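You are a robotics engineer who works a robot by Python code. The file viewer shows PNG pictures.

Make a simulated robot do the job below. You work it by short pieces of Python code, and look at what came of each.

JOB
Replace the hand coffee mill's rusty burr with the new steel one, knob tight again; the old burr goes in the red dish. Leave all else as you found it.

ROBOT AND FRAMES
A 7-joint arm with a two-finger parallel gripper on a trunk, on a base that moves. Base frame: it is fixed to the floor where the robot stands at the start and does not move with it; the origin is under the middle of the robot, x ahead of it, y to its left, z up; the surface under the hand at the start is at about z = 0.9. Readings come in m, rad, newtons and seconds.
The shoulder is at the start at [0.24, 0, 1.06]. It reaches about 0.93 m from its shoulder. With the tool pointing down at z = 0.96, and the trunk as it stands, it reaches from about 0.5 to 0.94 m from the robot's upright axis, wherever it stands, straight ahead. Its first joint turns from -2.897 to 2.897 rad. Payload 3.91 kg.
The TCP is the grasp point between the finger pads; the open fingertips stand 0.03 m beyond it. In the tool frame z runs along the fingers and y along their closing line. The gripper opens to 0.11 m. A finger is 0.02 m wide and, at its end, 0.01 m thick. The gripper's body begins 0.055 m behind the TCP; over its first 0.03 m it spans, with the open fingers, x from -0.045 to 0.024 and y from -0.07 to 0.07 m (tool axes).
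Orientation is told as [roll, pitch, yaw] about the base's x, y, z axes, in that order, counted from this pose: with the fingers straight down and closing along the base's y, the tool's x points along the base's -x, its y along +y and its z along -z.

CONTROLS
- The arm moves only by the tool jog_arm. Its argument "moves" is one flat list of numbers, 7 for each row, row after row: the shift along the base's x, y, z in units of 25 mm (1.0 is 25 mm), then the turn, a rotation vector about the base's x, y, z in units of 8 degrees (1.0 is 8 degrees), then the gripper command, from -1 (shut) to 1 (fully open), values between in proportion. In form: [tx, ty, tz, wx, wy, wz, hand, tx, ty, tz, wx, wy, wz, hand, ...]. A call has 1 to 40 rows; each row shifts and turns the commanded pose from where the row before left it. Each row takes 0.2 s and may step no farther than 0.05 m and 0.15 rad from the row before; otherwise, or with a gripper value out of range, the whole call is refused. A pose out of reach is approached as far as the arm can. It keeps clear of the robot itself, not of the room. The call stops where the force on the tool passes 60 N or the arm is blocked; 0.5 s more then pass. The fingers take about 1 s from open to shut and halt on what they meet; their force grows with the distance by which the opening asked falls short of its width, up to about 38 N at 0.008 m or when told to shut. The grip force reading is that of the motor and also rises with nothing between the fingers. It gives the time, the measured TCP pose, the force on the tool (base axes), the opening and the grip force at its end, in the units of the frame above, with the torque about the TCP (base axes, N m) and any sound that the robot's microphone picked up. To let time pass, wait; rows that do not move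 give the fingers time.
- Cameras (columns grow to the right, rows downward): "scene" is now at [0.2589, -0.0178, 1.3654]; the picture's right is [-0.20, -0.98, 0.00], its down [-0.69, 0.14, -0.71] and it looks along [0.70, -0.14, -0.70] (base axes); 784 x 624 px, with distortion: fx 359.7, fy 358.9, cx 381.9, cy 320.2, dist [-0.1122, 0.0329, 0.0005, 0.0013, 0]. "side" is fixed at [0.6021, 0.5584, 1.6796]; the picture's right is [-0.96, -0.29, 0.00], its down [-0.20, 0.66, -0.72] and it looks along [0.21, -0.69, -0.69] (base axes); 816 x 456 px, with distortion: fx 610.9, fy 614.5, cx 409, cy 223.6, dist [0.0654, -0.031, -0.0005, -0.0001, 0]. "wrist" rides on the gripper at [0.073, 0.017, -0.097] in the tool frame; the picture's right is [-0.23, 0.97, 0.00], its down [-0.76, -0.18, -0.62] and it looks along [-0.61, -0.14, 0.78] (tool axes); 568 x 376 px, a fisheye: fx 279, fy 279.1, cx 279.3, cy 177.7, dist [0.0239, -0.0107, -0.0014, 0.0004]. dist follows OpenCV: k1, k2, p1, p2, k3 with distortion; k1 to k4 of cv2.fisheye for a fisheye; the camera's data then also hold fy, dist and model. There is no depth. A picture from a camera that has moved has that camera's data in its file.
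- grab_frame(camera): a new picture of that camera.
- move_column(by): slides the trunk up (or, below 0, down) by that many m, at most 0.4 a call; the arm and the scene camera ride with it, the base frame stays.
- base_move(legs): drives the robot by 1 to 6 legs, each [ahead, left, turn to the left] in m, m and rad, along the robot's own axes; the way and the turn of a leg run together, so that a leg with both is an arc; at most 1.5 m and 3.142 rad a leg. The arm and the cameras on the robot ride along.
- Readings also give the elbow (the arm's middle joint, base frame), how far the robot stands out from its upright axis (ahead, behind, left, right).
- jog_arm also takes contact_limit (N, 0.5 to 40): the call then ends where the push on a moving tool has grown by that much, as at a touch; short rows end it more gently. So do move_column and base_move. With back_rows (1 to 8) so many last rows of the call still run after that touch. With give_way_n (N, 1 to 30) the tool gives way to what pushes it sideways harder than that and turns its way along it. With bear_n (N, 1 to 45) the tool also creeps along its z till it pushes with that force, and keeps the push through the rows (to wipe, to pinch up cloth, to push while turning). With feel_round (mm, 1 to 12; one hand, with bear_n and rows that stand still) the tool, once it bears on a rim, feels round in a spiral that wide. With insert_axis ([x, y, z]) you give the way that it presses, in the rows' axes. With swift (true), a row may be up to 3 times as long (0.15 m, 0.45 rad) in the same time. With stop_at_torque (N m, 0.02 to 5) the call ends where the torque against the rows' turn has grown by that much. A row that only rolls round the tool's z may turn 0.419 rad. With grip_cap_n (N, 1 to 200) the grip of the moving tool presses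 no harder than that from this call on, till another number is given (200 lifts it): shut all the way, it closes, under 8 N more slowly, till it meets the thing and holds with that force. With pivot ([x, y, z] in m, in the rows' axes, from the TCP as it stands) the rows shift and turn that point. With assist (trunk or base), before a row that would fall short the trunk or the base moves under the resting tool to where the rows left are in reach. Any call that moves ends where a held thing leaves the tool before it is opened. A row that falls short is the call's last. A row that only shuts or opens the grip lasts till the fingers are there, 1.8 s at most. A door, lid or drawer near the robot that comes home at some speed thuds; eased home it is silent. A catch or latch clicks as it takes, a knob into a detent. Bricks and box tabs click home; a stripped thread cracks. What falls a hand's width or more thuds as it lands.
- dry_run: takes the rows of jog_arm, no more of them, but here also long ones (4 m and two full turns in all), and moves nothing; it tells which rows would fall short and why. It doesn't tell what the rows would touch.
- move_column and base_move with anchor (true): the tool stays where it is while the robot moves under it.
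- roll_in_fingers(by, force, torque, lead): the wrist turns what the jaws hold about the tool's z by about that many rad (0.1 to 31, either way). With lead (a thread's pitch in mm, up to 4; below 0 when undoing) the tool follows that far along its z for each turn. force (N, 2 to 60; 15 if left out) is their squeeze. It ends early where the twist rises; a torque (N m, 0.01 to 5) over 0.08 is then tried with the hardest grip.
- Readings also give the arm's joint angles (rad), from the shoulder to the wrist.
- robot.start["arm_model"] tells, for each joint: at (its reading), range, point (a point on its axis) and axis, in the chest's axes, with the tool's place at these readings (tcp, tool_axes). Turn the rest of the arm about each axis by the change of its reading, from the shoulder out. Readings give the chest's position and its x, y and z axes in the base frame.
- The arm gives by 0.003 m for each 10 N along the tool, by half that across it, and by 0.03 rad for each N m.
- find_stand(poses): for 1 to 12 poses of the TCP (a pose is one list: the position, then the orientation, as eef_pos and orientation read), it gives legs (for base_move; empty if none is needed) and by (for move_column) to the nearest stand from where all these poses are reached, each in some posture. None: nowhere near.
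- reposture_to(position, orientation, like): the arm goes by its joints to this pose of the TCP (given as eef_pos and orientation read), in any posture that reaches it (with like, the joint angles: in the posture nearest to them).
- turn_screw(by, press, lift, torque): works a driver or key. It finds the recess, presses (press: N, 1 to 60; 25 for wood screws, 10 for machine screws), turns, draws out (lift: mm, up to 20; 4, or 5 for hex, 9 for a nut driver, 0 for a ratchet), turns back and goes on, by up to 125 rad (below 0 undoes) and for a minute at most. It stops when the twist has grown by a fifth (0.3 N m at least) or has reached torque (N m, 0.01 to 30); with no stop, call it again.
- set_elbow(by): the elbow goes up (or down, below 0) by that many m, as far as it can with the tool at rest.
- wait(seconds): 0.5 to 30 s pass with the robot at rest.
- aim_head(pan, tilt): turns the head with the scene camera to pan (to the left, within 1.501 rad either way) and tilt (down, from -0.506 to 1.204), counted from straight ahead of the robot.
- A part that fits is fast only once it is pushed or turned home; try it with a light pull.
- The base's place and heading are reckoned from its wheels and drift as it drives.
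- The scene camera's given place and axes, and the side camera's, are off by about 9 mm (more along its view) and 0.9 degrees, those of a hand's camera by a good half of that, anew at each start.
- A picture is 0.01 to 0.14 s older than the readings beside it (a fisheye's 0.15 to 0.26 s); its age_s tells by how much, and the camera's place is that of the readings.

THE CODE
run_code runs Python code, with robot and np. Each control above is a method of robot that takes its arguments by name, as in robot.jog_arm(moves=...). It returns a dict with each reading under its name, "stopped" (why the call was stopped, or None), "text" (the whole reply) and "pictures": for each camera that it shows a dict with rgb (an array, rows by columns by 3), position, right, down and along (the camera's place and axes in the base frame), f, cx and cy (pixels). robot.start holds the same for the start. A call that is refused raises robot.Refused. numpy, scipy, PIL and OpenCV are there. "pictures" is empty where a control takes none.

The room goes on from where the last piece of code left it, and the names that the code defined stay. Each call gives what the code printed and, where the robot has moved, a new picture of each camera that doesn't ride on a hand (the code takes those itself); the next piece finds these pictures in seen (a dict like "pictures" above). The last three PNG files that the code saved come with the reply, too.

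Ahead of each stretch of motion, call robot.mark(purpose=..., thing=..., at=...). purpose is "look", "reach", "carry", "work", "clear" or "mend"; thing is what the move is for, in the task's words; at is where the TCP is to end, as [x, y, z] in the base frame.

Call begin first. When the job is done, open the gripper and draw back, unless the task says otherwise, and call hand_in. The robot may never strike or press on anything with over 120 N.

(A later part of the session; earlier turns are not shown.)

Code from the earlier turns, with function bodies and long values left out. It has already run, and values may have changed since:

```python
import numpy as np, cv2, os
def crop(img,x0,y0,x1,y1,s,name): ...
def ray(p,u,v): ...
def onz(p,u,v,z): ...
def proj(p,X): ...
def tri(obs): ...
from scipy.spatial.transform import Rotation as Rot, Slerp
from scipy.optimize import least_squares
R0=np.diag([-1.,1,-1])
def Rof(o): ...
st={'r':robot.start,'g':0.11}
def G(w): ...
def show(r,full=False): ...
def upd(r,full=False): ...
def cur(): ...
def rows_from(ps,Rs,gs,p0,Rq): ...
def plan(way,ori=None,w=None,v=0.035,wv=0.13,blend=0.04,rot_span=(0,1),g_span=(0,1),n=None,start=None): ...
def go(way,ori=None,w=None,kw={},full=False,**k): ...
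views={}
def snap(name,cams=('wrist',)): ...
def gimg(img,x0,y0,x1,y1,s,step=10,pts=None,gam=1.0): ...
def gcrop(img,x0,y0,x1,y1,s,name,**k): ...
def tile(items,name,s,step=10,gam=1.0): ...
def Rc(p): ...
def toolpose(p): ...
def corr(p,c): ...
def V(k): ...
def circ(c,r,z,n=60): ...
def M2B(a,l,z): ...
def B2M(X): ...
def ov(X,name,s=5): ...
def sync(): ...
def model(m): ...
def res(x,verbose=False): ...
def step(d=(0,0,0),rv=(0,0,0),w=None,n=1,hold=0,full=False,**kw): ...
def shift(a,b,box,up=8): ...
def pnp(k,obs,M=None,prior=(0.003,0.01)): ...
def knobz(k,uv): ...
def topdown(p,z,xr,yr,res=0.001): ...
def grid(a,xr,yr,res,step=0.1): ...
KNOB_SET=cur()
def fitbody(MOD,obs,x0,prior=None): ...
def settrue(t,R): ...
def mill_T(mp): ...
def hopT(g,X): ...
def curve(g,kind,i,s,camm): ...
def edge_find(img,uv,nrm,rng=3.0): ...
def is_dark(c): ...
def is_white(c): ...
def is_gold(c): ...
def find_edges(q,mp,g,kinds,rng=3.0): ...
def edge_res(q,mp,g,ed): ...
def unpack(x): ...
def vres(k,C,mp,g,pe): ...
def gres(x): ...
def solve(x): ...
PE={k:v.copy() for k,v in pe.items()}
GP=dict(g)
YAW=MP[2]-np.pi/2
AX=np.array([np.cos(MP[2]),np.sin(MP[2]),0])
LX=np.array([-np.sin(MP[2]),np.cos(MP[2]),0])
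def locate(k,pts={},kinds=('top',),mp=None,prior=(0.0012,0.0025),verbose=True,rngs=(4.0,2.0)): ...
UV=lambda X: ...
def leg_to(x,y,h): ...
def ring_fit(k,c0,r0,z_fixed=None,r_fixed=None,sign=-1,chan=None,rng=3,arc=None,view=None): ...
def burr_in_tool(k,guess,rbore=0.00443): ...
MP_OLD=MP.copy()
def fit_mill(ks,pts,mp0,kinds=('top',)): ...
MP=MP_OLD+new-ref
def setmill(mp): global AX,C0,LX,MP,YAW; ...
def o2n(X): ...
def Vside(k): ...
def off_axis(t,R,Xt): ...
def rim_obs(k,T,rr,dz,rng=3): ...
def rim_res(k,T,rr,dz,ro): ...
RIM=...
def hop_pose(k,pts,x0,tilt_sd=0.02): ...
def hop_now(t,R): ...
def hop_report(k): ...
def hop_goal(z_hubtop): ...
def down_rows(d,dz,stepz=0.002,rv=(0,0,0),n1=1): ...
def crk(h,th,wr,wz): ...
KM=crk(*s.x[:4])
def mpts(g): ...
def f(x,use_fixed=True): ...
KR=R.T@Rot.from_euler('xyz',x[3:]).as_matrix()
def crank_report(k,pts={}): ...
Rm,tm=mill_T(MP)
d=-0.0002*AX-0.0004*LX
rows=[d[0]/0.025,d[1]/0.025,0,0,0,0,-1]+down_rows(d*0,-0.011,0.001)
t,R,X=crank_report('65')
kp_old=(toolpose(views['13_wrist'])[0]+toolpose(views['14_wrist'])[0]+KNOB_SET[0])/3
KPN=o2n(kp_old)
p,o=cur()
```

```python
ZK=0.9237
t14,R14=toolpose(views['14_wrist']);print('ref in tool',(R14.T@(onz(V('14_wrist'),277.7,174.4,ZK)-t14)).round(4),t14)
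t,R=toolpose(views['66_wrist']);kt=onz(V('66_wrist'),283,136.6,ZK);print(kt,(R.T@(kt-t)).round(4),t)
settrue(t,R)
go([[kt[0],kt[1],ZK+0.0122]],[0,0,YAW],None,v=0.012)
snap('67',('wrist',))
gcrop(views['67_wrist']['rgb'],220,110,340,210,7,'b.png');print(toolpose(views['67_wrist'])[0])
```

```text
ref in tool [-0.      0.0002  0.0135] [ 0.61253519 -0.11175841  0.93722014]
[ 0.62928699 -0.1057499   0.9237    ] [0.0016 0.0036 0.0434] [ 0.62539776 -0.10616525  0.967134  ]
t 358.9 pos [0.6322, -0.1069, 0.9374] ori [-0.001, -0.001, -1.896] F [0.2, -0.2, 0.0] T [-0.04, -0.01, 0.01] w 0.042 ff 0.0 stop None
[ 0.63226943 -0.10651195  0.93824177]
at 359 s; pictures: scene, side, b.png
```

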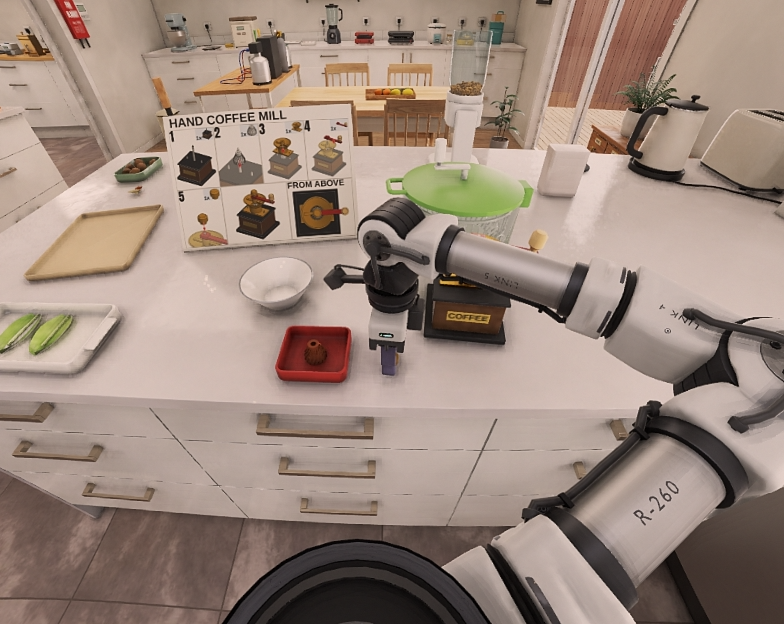

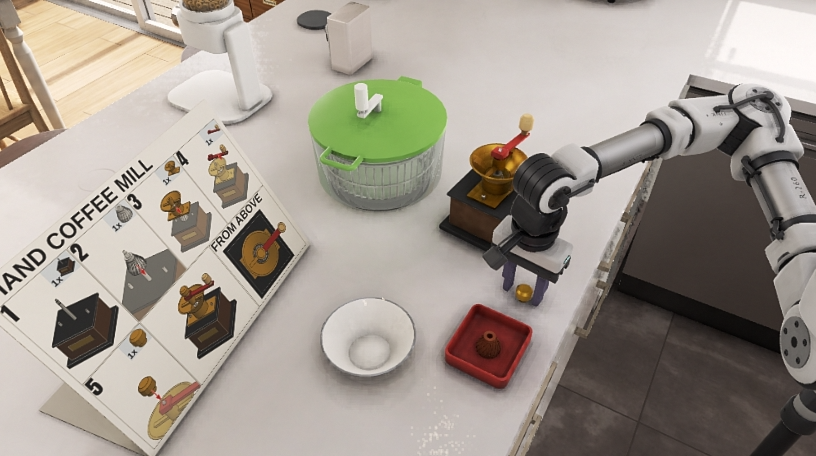

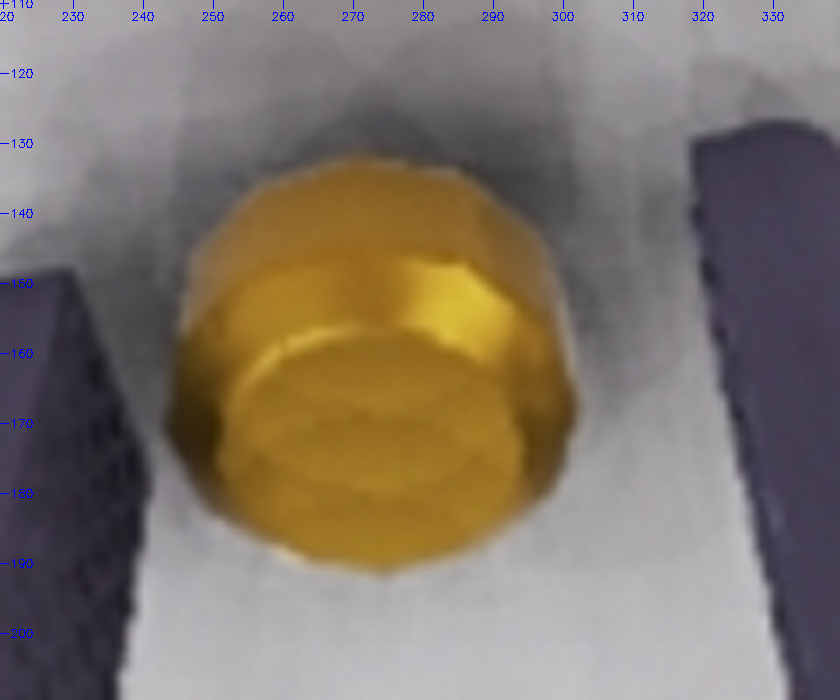

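```python
t,R=toolpose(views['67_wrist']);e=R.T@(onz(V('67_wrist'),272.7,174,t[2]-0.0138)-t);print(e.round(4))
d=R@np.array([e[0],e[1],0.0014])
rows=[*(d/0.025),0,0,0,G(0.042)]+[0,0,0,0,0,0,-1]*4;st['g']=0.0
r=upd(robot.jog_arm(moves=[float(x) for x in rows],grip_cap_n=20));print(r['mean force'])
snap('68',('wrist',))
robot.mark(purpose='carry',thing='knob (onto the thread)',at=[MP[0],MP[1],1.105])
p,o=cur();YK=MP[2]-0.1
way=[[p[0],p[1],1.125],[MP[0],MP[1],1.145],[MP[0],MP[1],1.117]]
rows,_=plan(way,[0,0,YK],blend=0.05,v=0.03,rot_span=(0.2,0.95));dd=robot.dry_run(moves=rows)['text'];print(dd)
if 'every row' in dd and r['grip_width']>0.025:
    r=go(way,[0,0,YK],blend=0.05,v=0.03,rot_span=(0.2,0.95),full=True)
    snap('69',('wrist','scene','side'))
    t,R=locate('69_wrist',prior=(0.0015,0.003))
    gcrop(views['69_wrist']['rgb'],160,0,400,240,4,'c.png')
    tile([(views['69_scene']['rgb'],455,200,510,265),(views['69_side']['rgb'],475,105,535,175)],'a.png',12,gam=.8,step=5)
    tile([(views[k]['rgb'],230,115,330,205) for k in('68_wrist','69_wrist')],'b.png',7)
```

```text
[ 0.0005 -0.002   0.0138]
t 360.8 pos [0.6316, -0.1058, 0.9357] ori [-0.001, -0.001, -1.896] F [0.3, 0.7, 0.3] T [0.01, 0.0, -0.01] w 0.0268 ff 18.2 stop None
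[-0.38, 0.05, 0.09]
every row is in reach
clock: 365.2
eef_pos: [0.719, -0.2616, 1.1155]
orientation: [0.001, -0.003, -0.421]
force: [0.7, 0.4, -0.3]
torque: [0.0, 0.03, 0.04]
grip_width: 0.0268
finger_force: 18.2
joint angles: [1.299, 1.929, -1.281, 1.454, -1.234, 1.88, -2.442]
elbow: [0.3847, -0.3216, 1.2005]
joints allow a turn about the tool's z of: [1.222, -0.524]
trunk travel left (down, up): [-0.579, 0.104]
robot x, y, heading: [0.0146, -0.016, 0.017]
stands out: [0.747, 0.34, 0.34, 0.381]
chest position: [0.1548, -0.0134, 1.0646]
chest axes: [[0.9999, 0.0162, -0.0002], [-0.0162, 0.9999, 0.0001], [0.0002, -0.0001, 1.0]]
head pan, tilt: [-0.199, 0.778]
69_wrist true [ 0.7164 -0.261   1.1188] [ 0.0014 -0.0019 -0.4223] n 30 rms 0.21 in mill frame [-1.0000e-03  9.0000e-04  1.1188e+00]
at 365 s; pictures: scene, side, c.png, a.png, b.png
```

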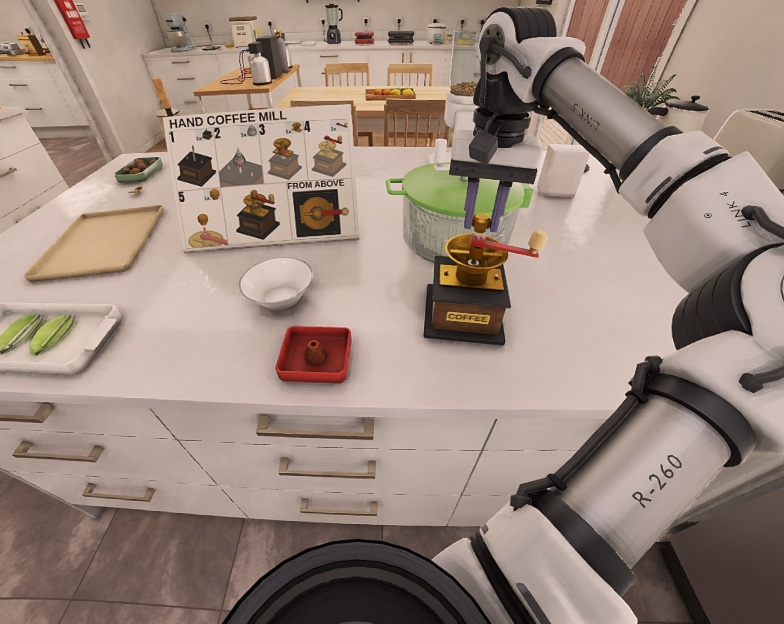

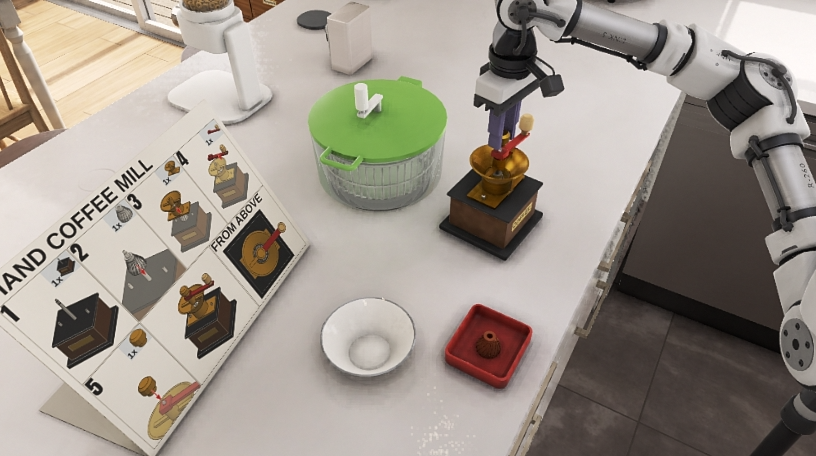

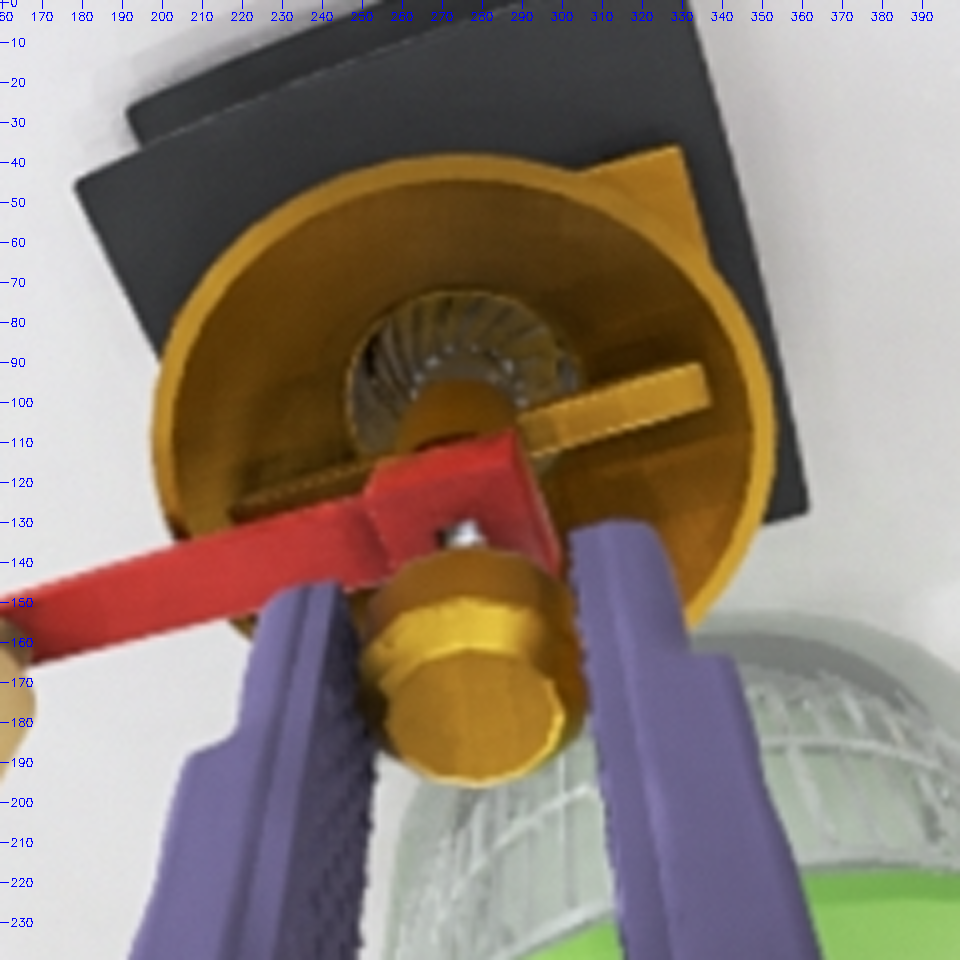

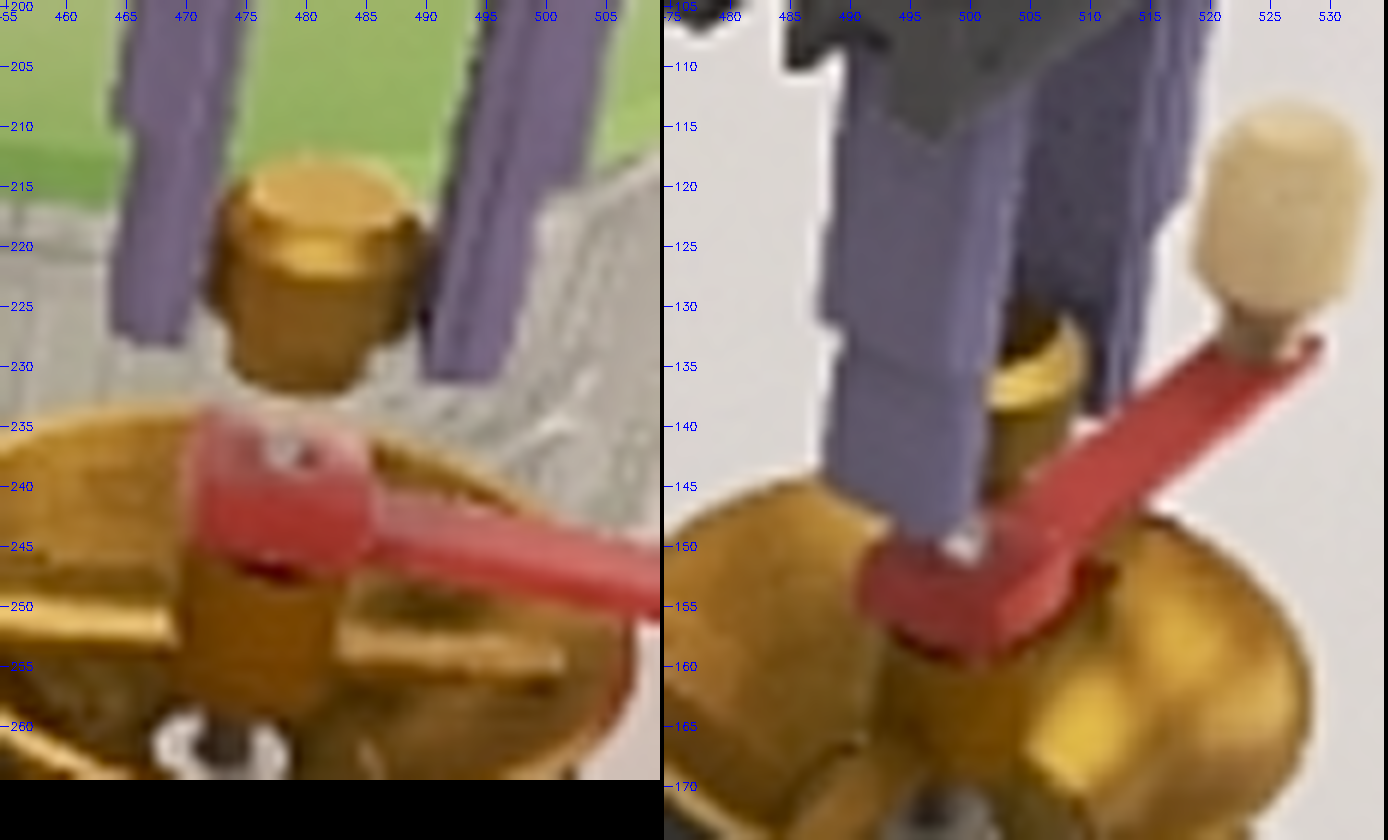

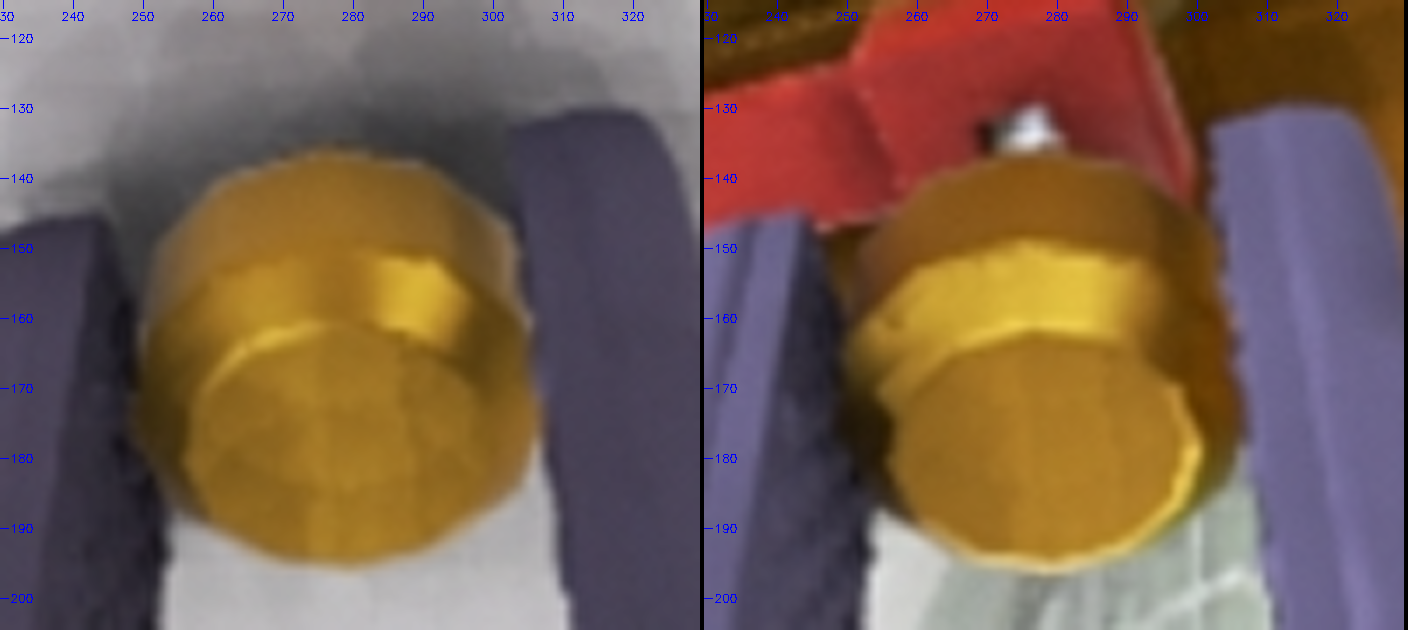

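```python
HOPC=M2B(-0.0005,-0.0002,GP['zh'])
def locate2(k,knob_w,knob_s=None,prior=(0.0012,0.0025),zin=(0.0123,0.0008)):
    p=views[k+'_wrist'];e=np.zeros(6);Th=(mill_T(MP)[0],HOPC);kk=k+'_wrist'
    t,R=toolpose(p);x=np.r_[e,0,0,zin[0]]
    for rng in(4,2):
        PE[kk]=x[:6].copy();ed=find_edges(V(kk),MP,GP,('top',),rng);ro=rim_obs(kk,Th,*RIM,rng)
        def f(x):
            PE[kk]=x[:6].copy();q=V(kk);t,R=toolpose(corr(p,x[:6]));K=t+R@x[6:9]
            r=[edge_res(q,MP,GP,ed)/0.5,rim_res(kk,Th,*RIM,ro)/0.8,(proj(q,K)[0]-knob_w)/0.3,x[:3]/prior[0],x[3:6]/prior[1],(t-p['tcp'])/0.0015,[(x[8]-zin[0])/zin[1]]]
            if knob_s is not None: r.append((proj(V(k+'_scene'),K)[0]-np.array(knob_s)+SOFF)/0.4)
            return np.concatenate(r)
        s=least_squares(f,x,x_scale=0.01,loss='soft_l1');x=s.x
    PE[kk]=x[:6].copy();t,R=toolpose(corr(p,x[:6]));K=t+R@x[6:9];B=K+R@[0,0,0.0235]
    print(k,'tcp',B2M(t).round(4),Rot.from_matrix(R@R0.T).as_euler('xyz').round(4),'knob in tool',x[6:9].round(4),'top',B2M(K).round(4),'bottom',B2M(B).round(4),'rms',s.fun.std().round(2),len(ro[0]));return t,R,K,B
SOFF=np.array([0.25,-0.2])
print(toolpose(views['69_wrist'])[0])
t,R,K,B=locate2('69',(278.2,179));t,R,K,B=locate2('69',(278.2,179),(481.5,215.6))
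def knob_wire(K,R): return np.vstack([circ(K+R@[0,0,dz],r_,K[2]-dz,30) for r_,dz in[(0.0103,0),(0.0138,0.0033),(0.0138,0.0148),(0.009,0.0235)]])
X=np.vstack([knob_wire(K,R),[M2B(0,0,GP['ztip'])]])
tile([(views['69_scene']['rgb'],462,205,500,245,proj(V('69_scene'),X)),(views['69_side']['rgb'],483,120,520,160,proj(Vside('69_side'),X))],'a.png',20,gam=.8,step=5)
gcrop(views['69_wrist']['rgb'],235,110,325,205,9,'b.png',pts=proj(V('69_wrist'),X))
```

```text
[ 0.71648383 -0.26120077  1.11588144]
69 tcp [-6.0000e-04  1.2000e-03  1.1188e+00] [-0.0009 -0.001  -0.4228] knob in tool [-0.0017  0.0001  0.0123] top [1.1000e-03 1.1000e-03 1.1065e+00] bottom [0.0012 0.0011 1.083 ] rms 0.57 45
69 tcp [-6.0000e-04  1.3000e-03  1.1186e+00] [-0.0012 -0.001  -0.4225] knob in tool [-0.0022 -0.      0.013 ] top [1.6000e-03 1.0000e-03 1.1057e+00] bottom [1.7000e-03 1.0000e-03 1.0822e+00] rms 0.64 45
at 365 s; pictures: a.png, b.png
```

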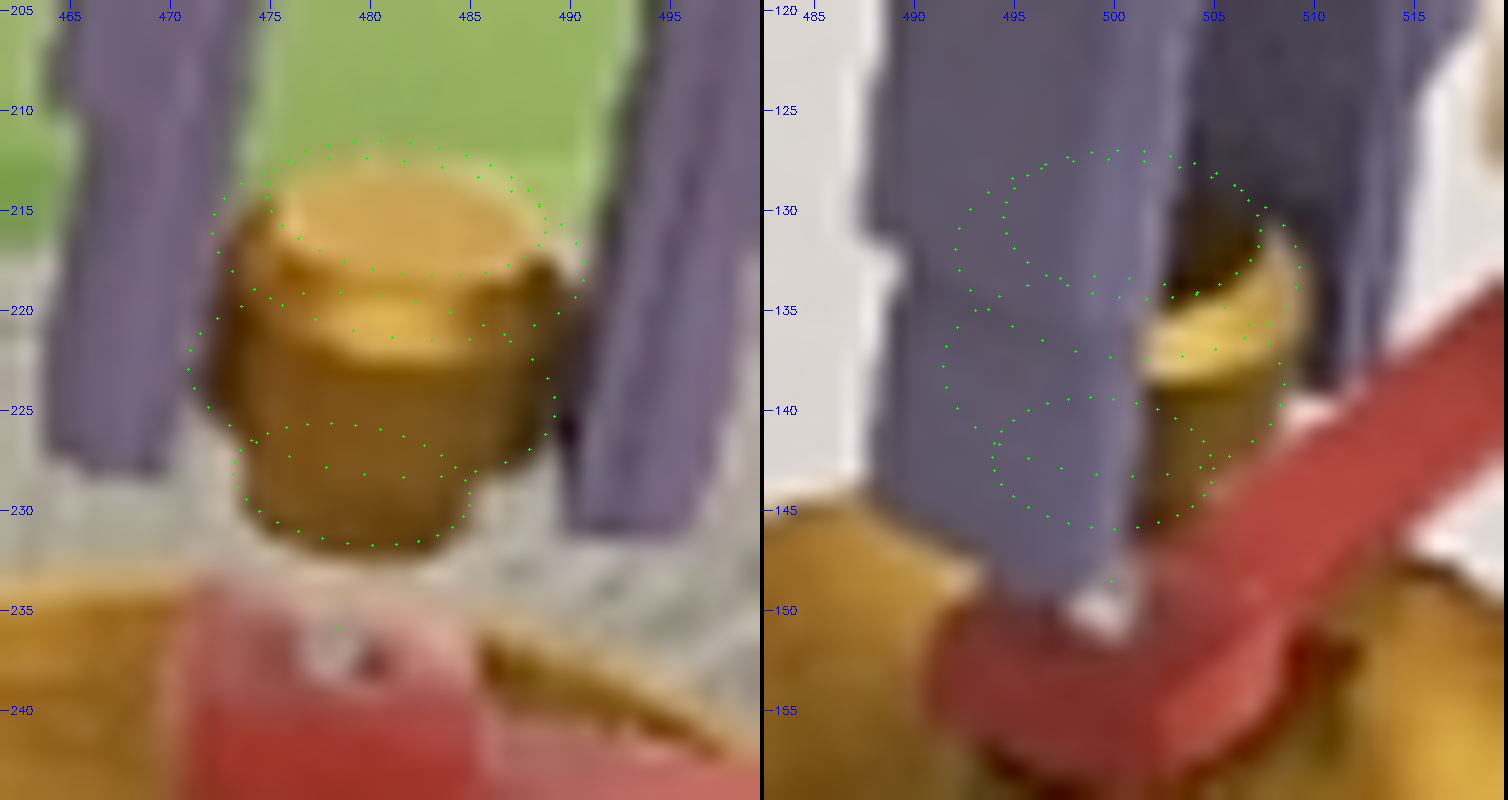

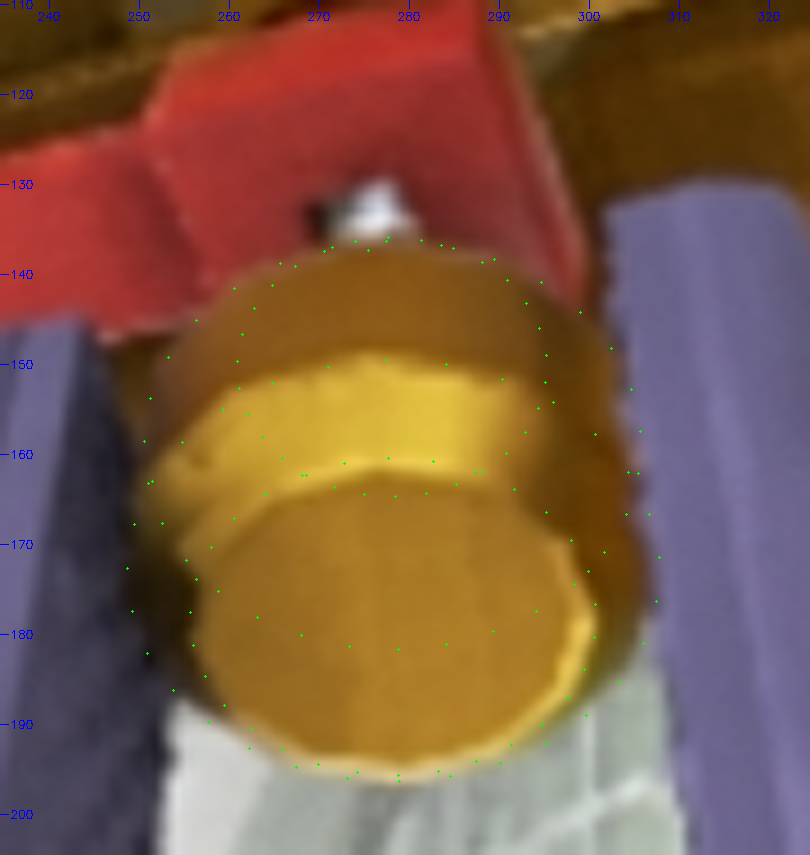

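```python
Rid=Rof([0,0,0])
def wire_old(z): return knob_wire(np.array([MP_OLD[0],MP_OLD[1],z]),Rid)
tile([(views['8_side']['rgb'],483,125,520,160,proj(V('8_side'),wire_old(1.0918))),(views['0_side']['rgb'],483,125,520,160,proj(V('0_side'),wire_old(1.0886)))],'a.png',20,gam=.8,step=5)
tile([(views['8_scene']['rgb'],470,210,508,245,proj(V('8_scene'),wire_old(1.0918))),(views['0_scene']['rgb'],470,210,508,245,proj(V('0_scene'),wire_old(1.0886)))],'b.png',20,gam=.8,step=5)
X=knob_wire(M2B(0.0003,0.0009,1.104),Rid)
tile([(views['69_scene']['rgb'],462,205,500,240,proj(V('69_scene'),X)),(views['69_side']['rgb'],483,120,520,155,proj(Vside('69_side'),X))],'c.png',20,gam=.8,step=5)
print(shift(views['28_side']['rgb'],views['69_side']['rgb'],(440,205,545,262),16))
```

```text
(array([0.0625, 0.    ]), 0.993)
at 365 s; pictures: a.png, b.png, c.png
```

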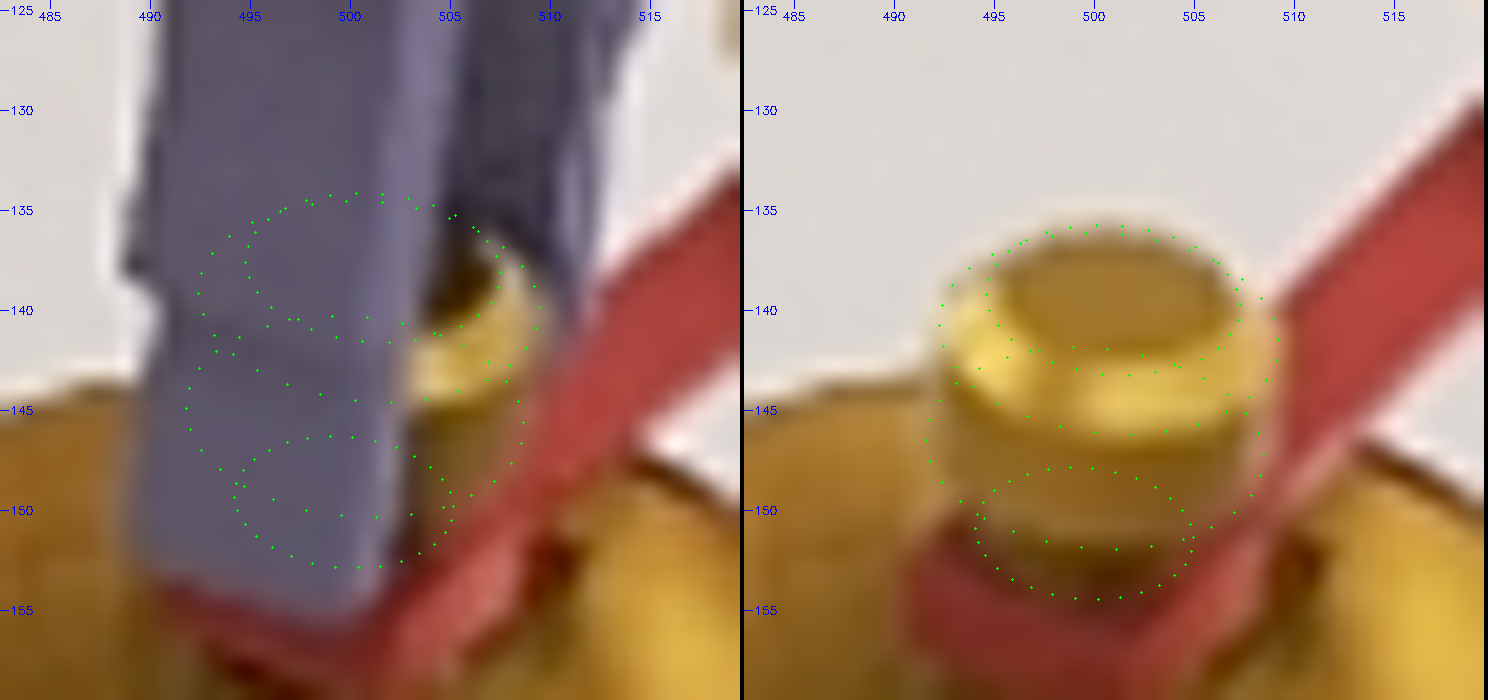

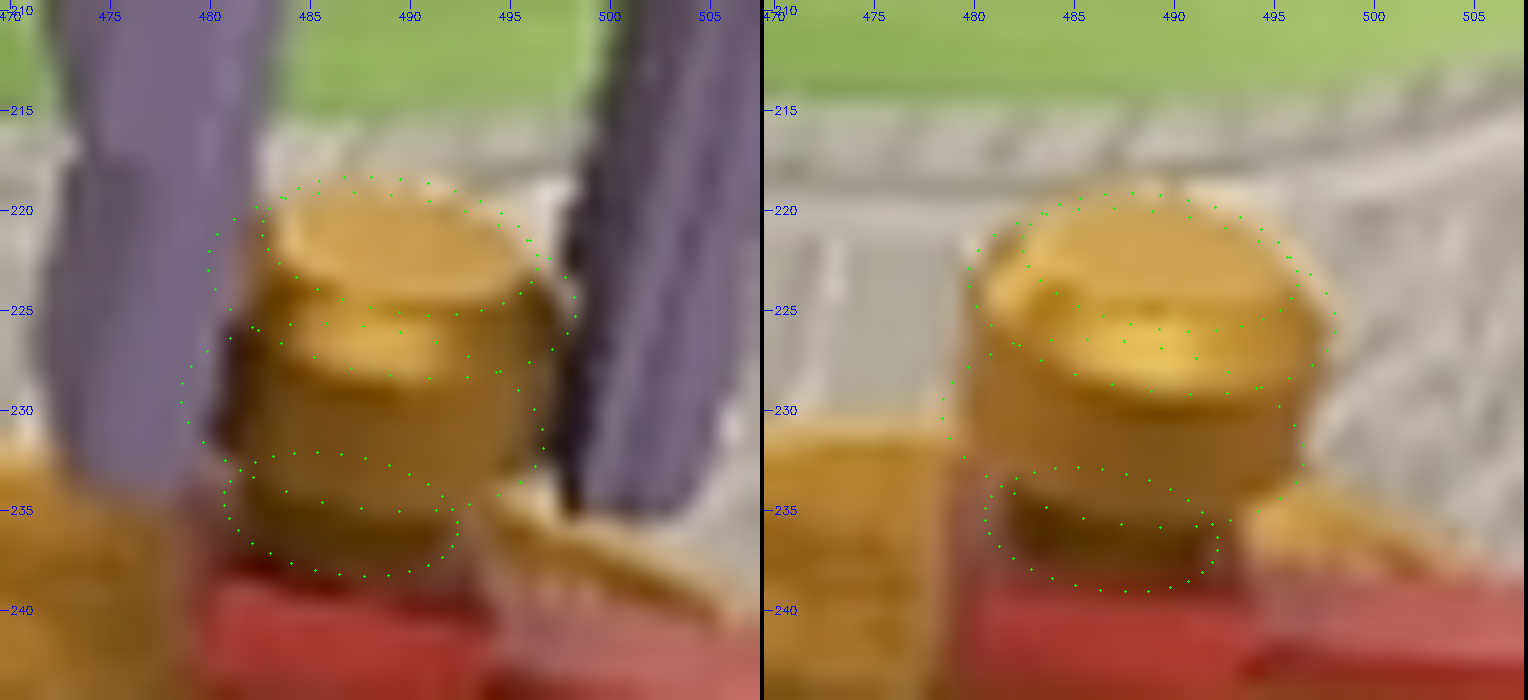

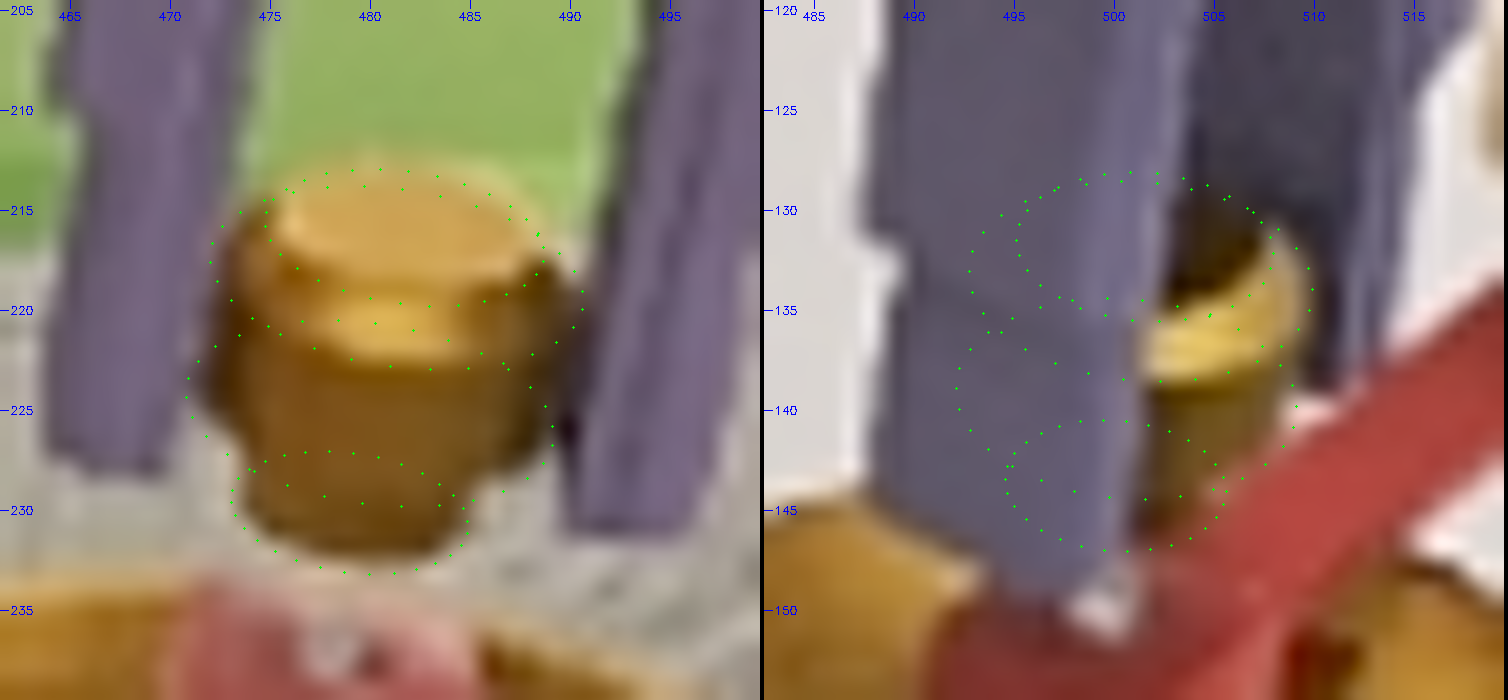

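```python
d=-0.0007*AX-0.001*LX
r=upd(robot.jog_arm(moves=down_rows(d,-0.008,0.002),contact_limit=3))
snap('70',('wrist','scene','side'));t,R,K,B=locate2('70',(278.2,179))
X=np.vstack([knob_wire(M2B(0,0,K[2]-0.001),Rid)])
tile([(views['70_scene']['rgb'],462,205,500,245,proj(V('70_scene'),X)),(views['70_side']['rgb'],483,120,520,160,proj(Vside('70_side'),X))],'a.png',20,gam=.8,step=5)
```

```text
t 366.4 pos [0.7158, -0.263, 1.1084] ori [0.002, -0.003, -0.421] F [-0.8, -0.3, -1.9] T [-0.01, 0.01, -0.02] w 0.0268 ff 18.5 stop None
70 tcp [-6.0000e-04 -1.0000e-04  1.1098e+00] [-0.0005 -0.0009 -0.4225] knob in tool [-0.0017  0.      0.0123] top [ 1.1000e-03 -2.0000e-04  1.0975e+00] bottom [ 1.100e-03 -2.000e-04  1.074e+00] rms 0.45 47
at 366 s; pictures: scene, side, a.png
```

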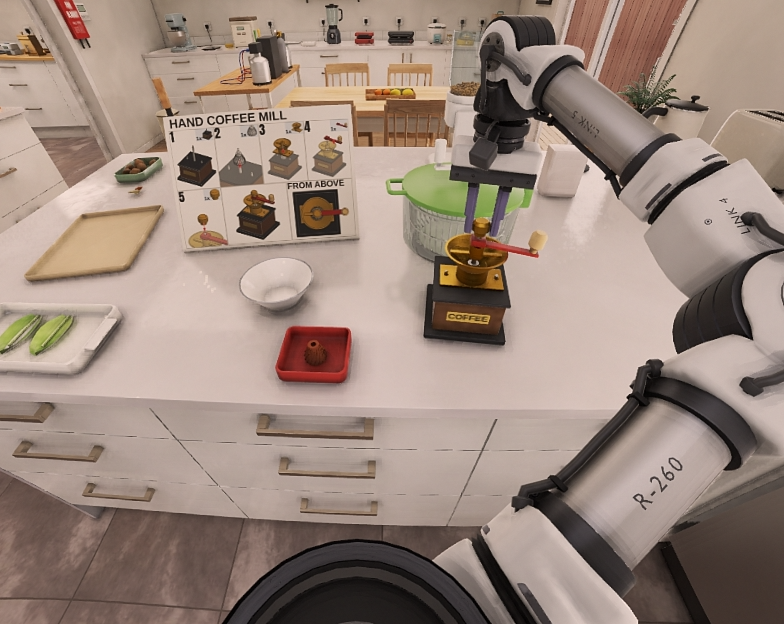

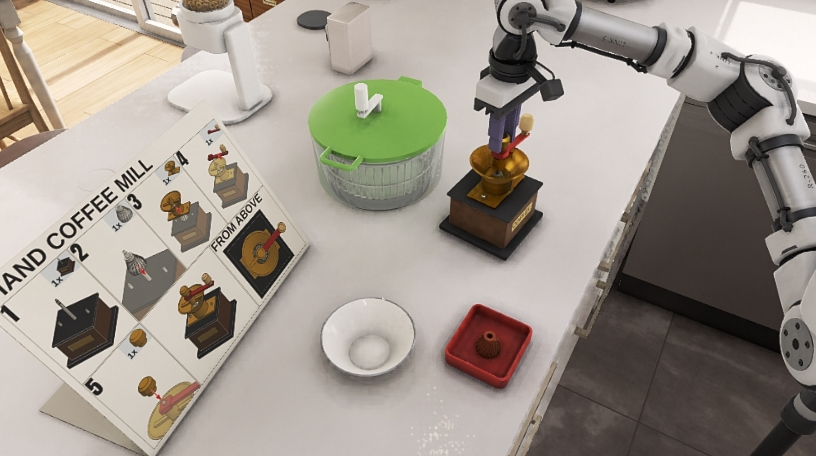

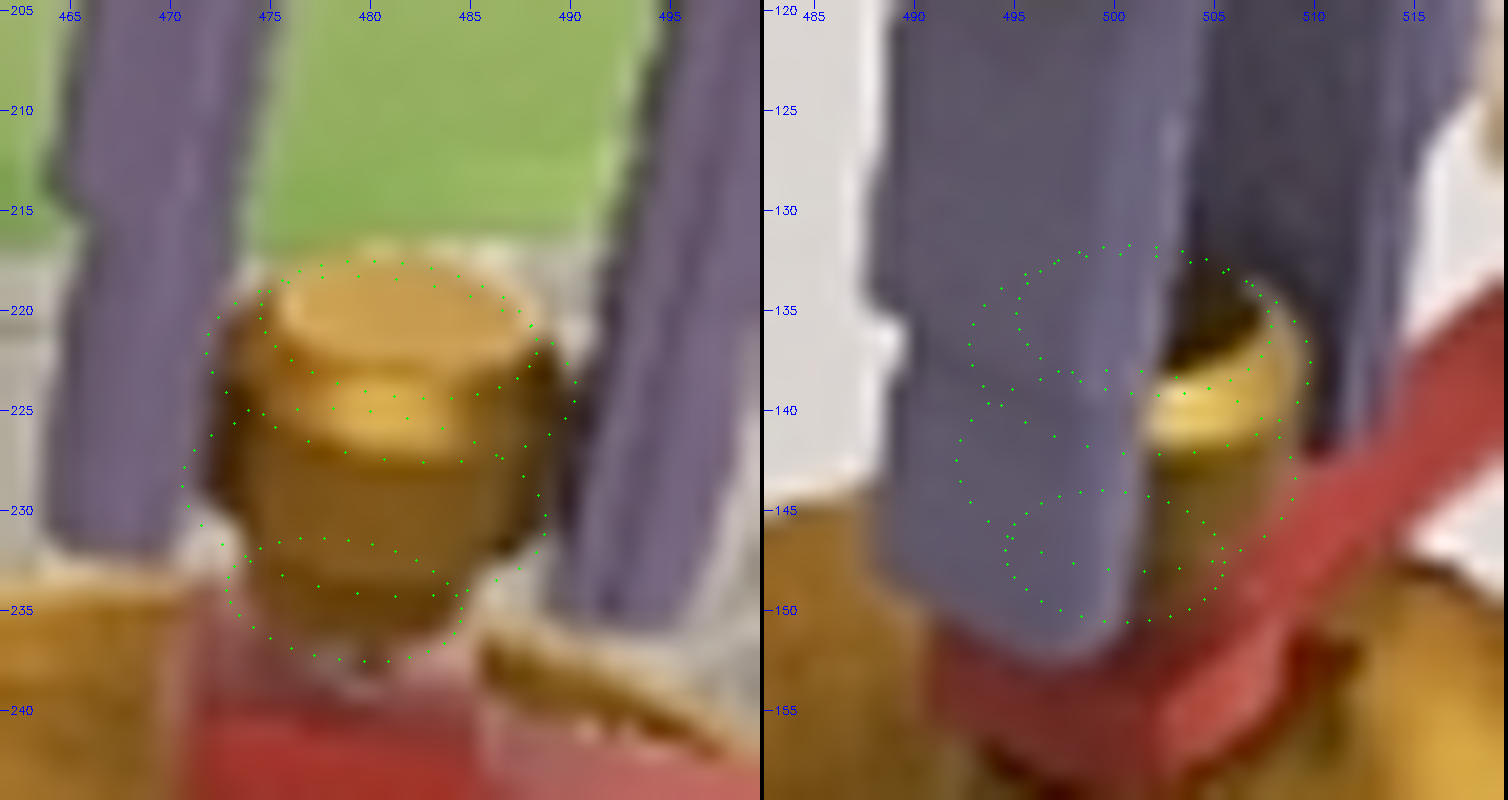

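```python
r=upd(robot.jog_arm(moves=down_rows(-0.0005*AX,-0.008,0.0008),contact_limit=3),True)
snap('71',('wrist','scene','side'));t,R,K,B=locate2('71',(278.2,179))
X=np.vstack([knob_wire(M2B(0,0,K[2]-0.0005),Rid)])
tile([(views['71_scene']['rgb'],462,205,500,245,proj(V('71_scene'),X)),(views['71_side']['rgb'],483,120,520,160,proj(Vside('71_side'),X))],'a.png',20,gam=.8,step=5)
tile([(views[k]['rgb'],230,105,330,205) for k in('70_wrist','71_wrist')],'b.png',7)
```

```text
clock: 368.0
eef_pos: [0.7147, -0.2615, 1.1055]
orientation: [0.007, -0.004, -0.422]
force: [2.1, 1.0, -0.3]
torque: [0.0, -0.11, 0.0]
grip_width: 0.0268
finger_force: 17.9
joint angles: [1.311, 1.909, -1.285, 1.48, -1.241, 1.864, -2.435]
elbow: [0.3807, -0.3263, 1.193]
joints allow a turn about the tool's z of: [1.222, -0.524]
trunk travel left (down, up): [-0.579, 0.103]
robot x, y, heading: [0.0146, -0.016, 0.017]
stands out: [0.745, 0.34, 0.34, 0.385]
chest position: [0.1548, -0.0133, 1.0645]
chest axes: [[0.9999, 0.0162, -0.0002], [-0.0162, 0.9999, -0.0001], [0.0002, 0.0001, 1.0]]
head pan, tilt: [-0.199, 0.778]
stopped in row 6: the force on the tool changed by as much as was asked; the commanded pose now lies on the row's line, as far along as the tool got
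71 tcp [-1.1000e-03  4.0000e-04  1.1043e+00] [ 0.0019 -0.0009 -0.4205] knob in tool [-0.0017  0.0001  0.0123] top [6.000e-04 3.000e-04 1.092e+00] bottom [6.0000e-04 3.0000e-04 1.0685e+00] rms 0.65 48
at 368 s; pictures: scene, side, a.png, b.png
```

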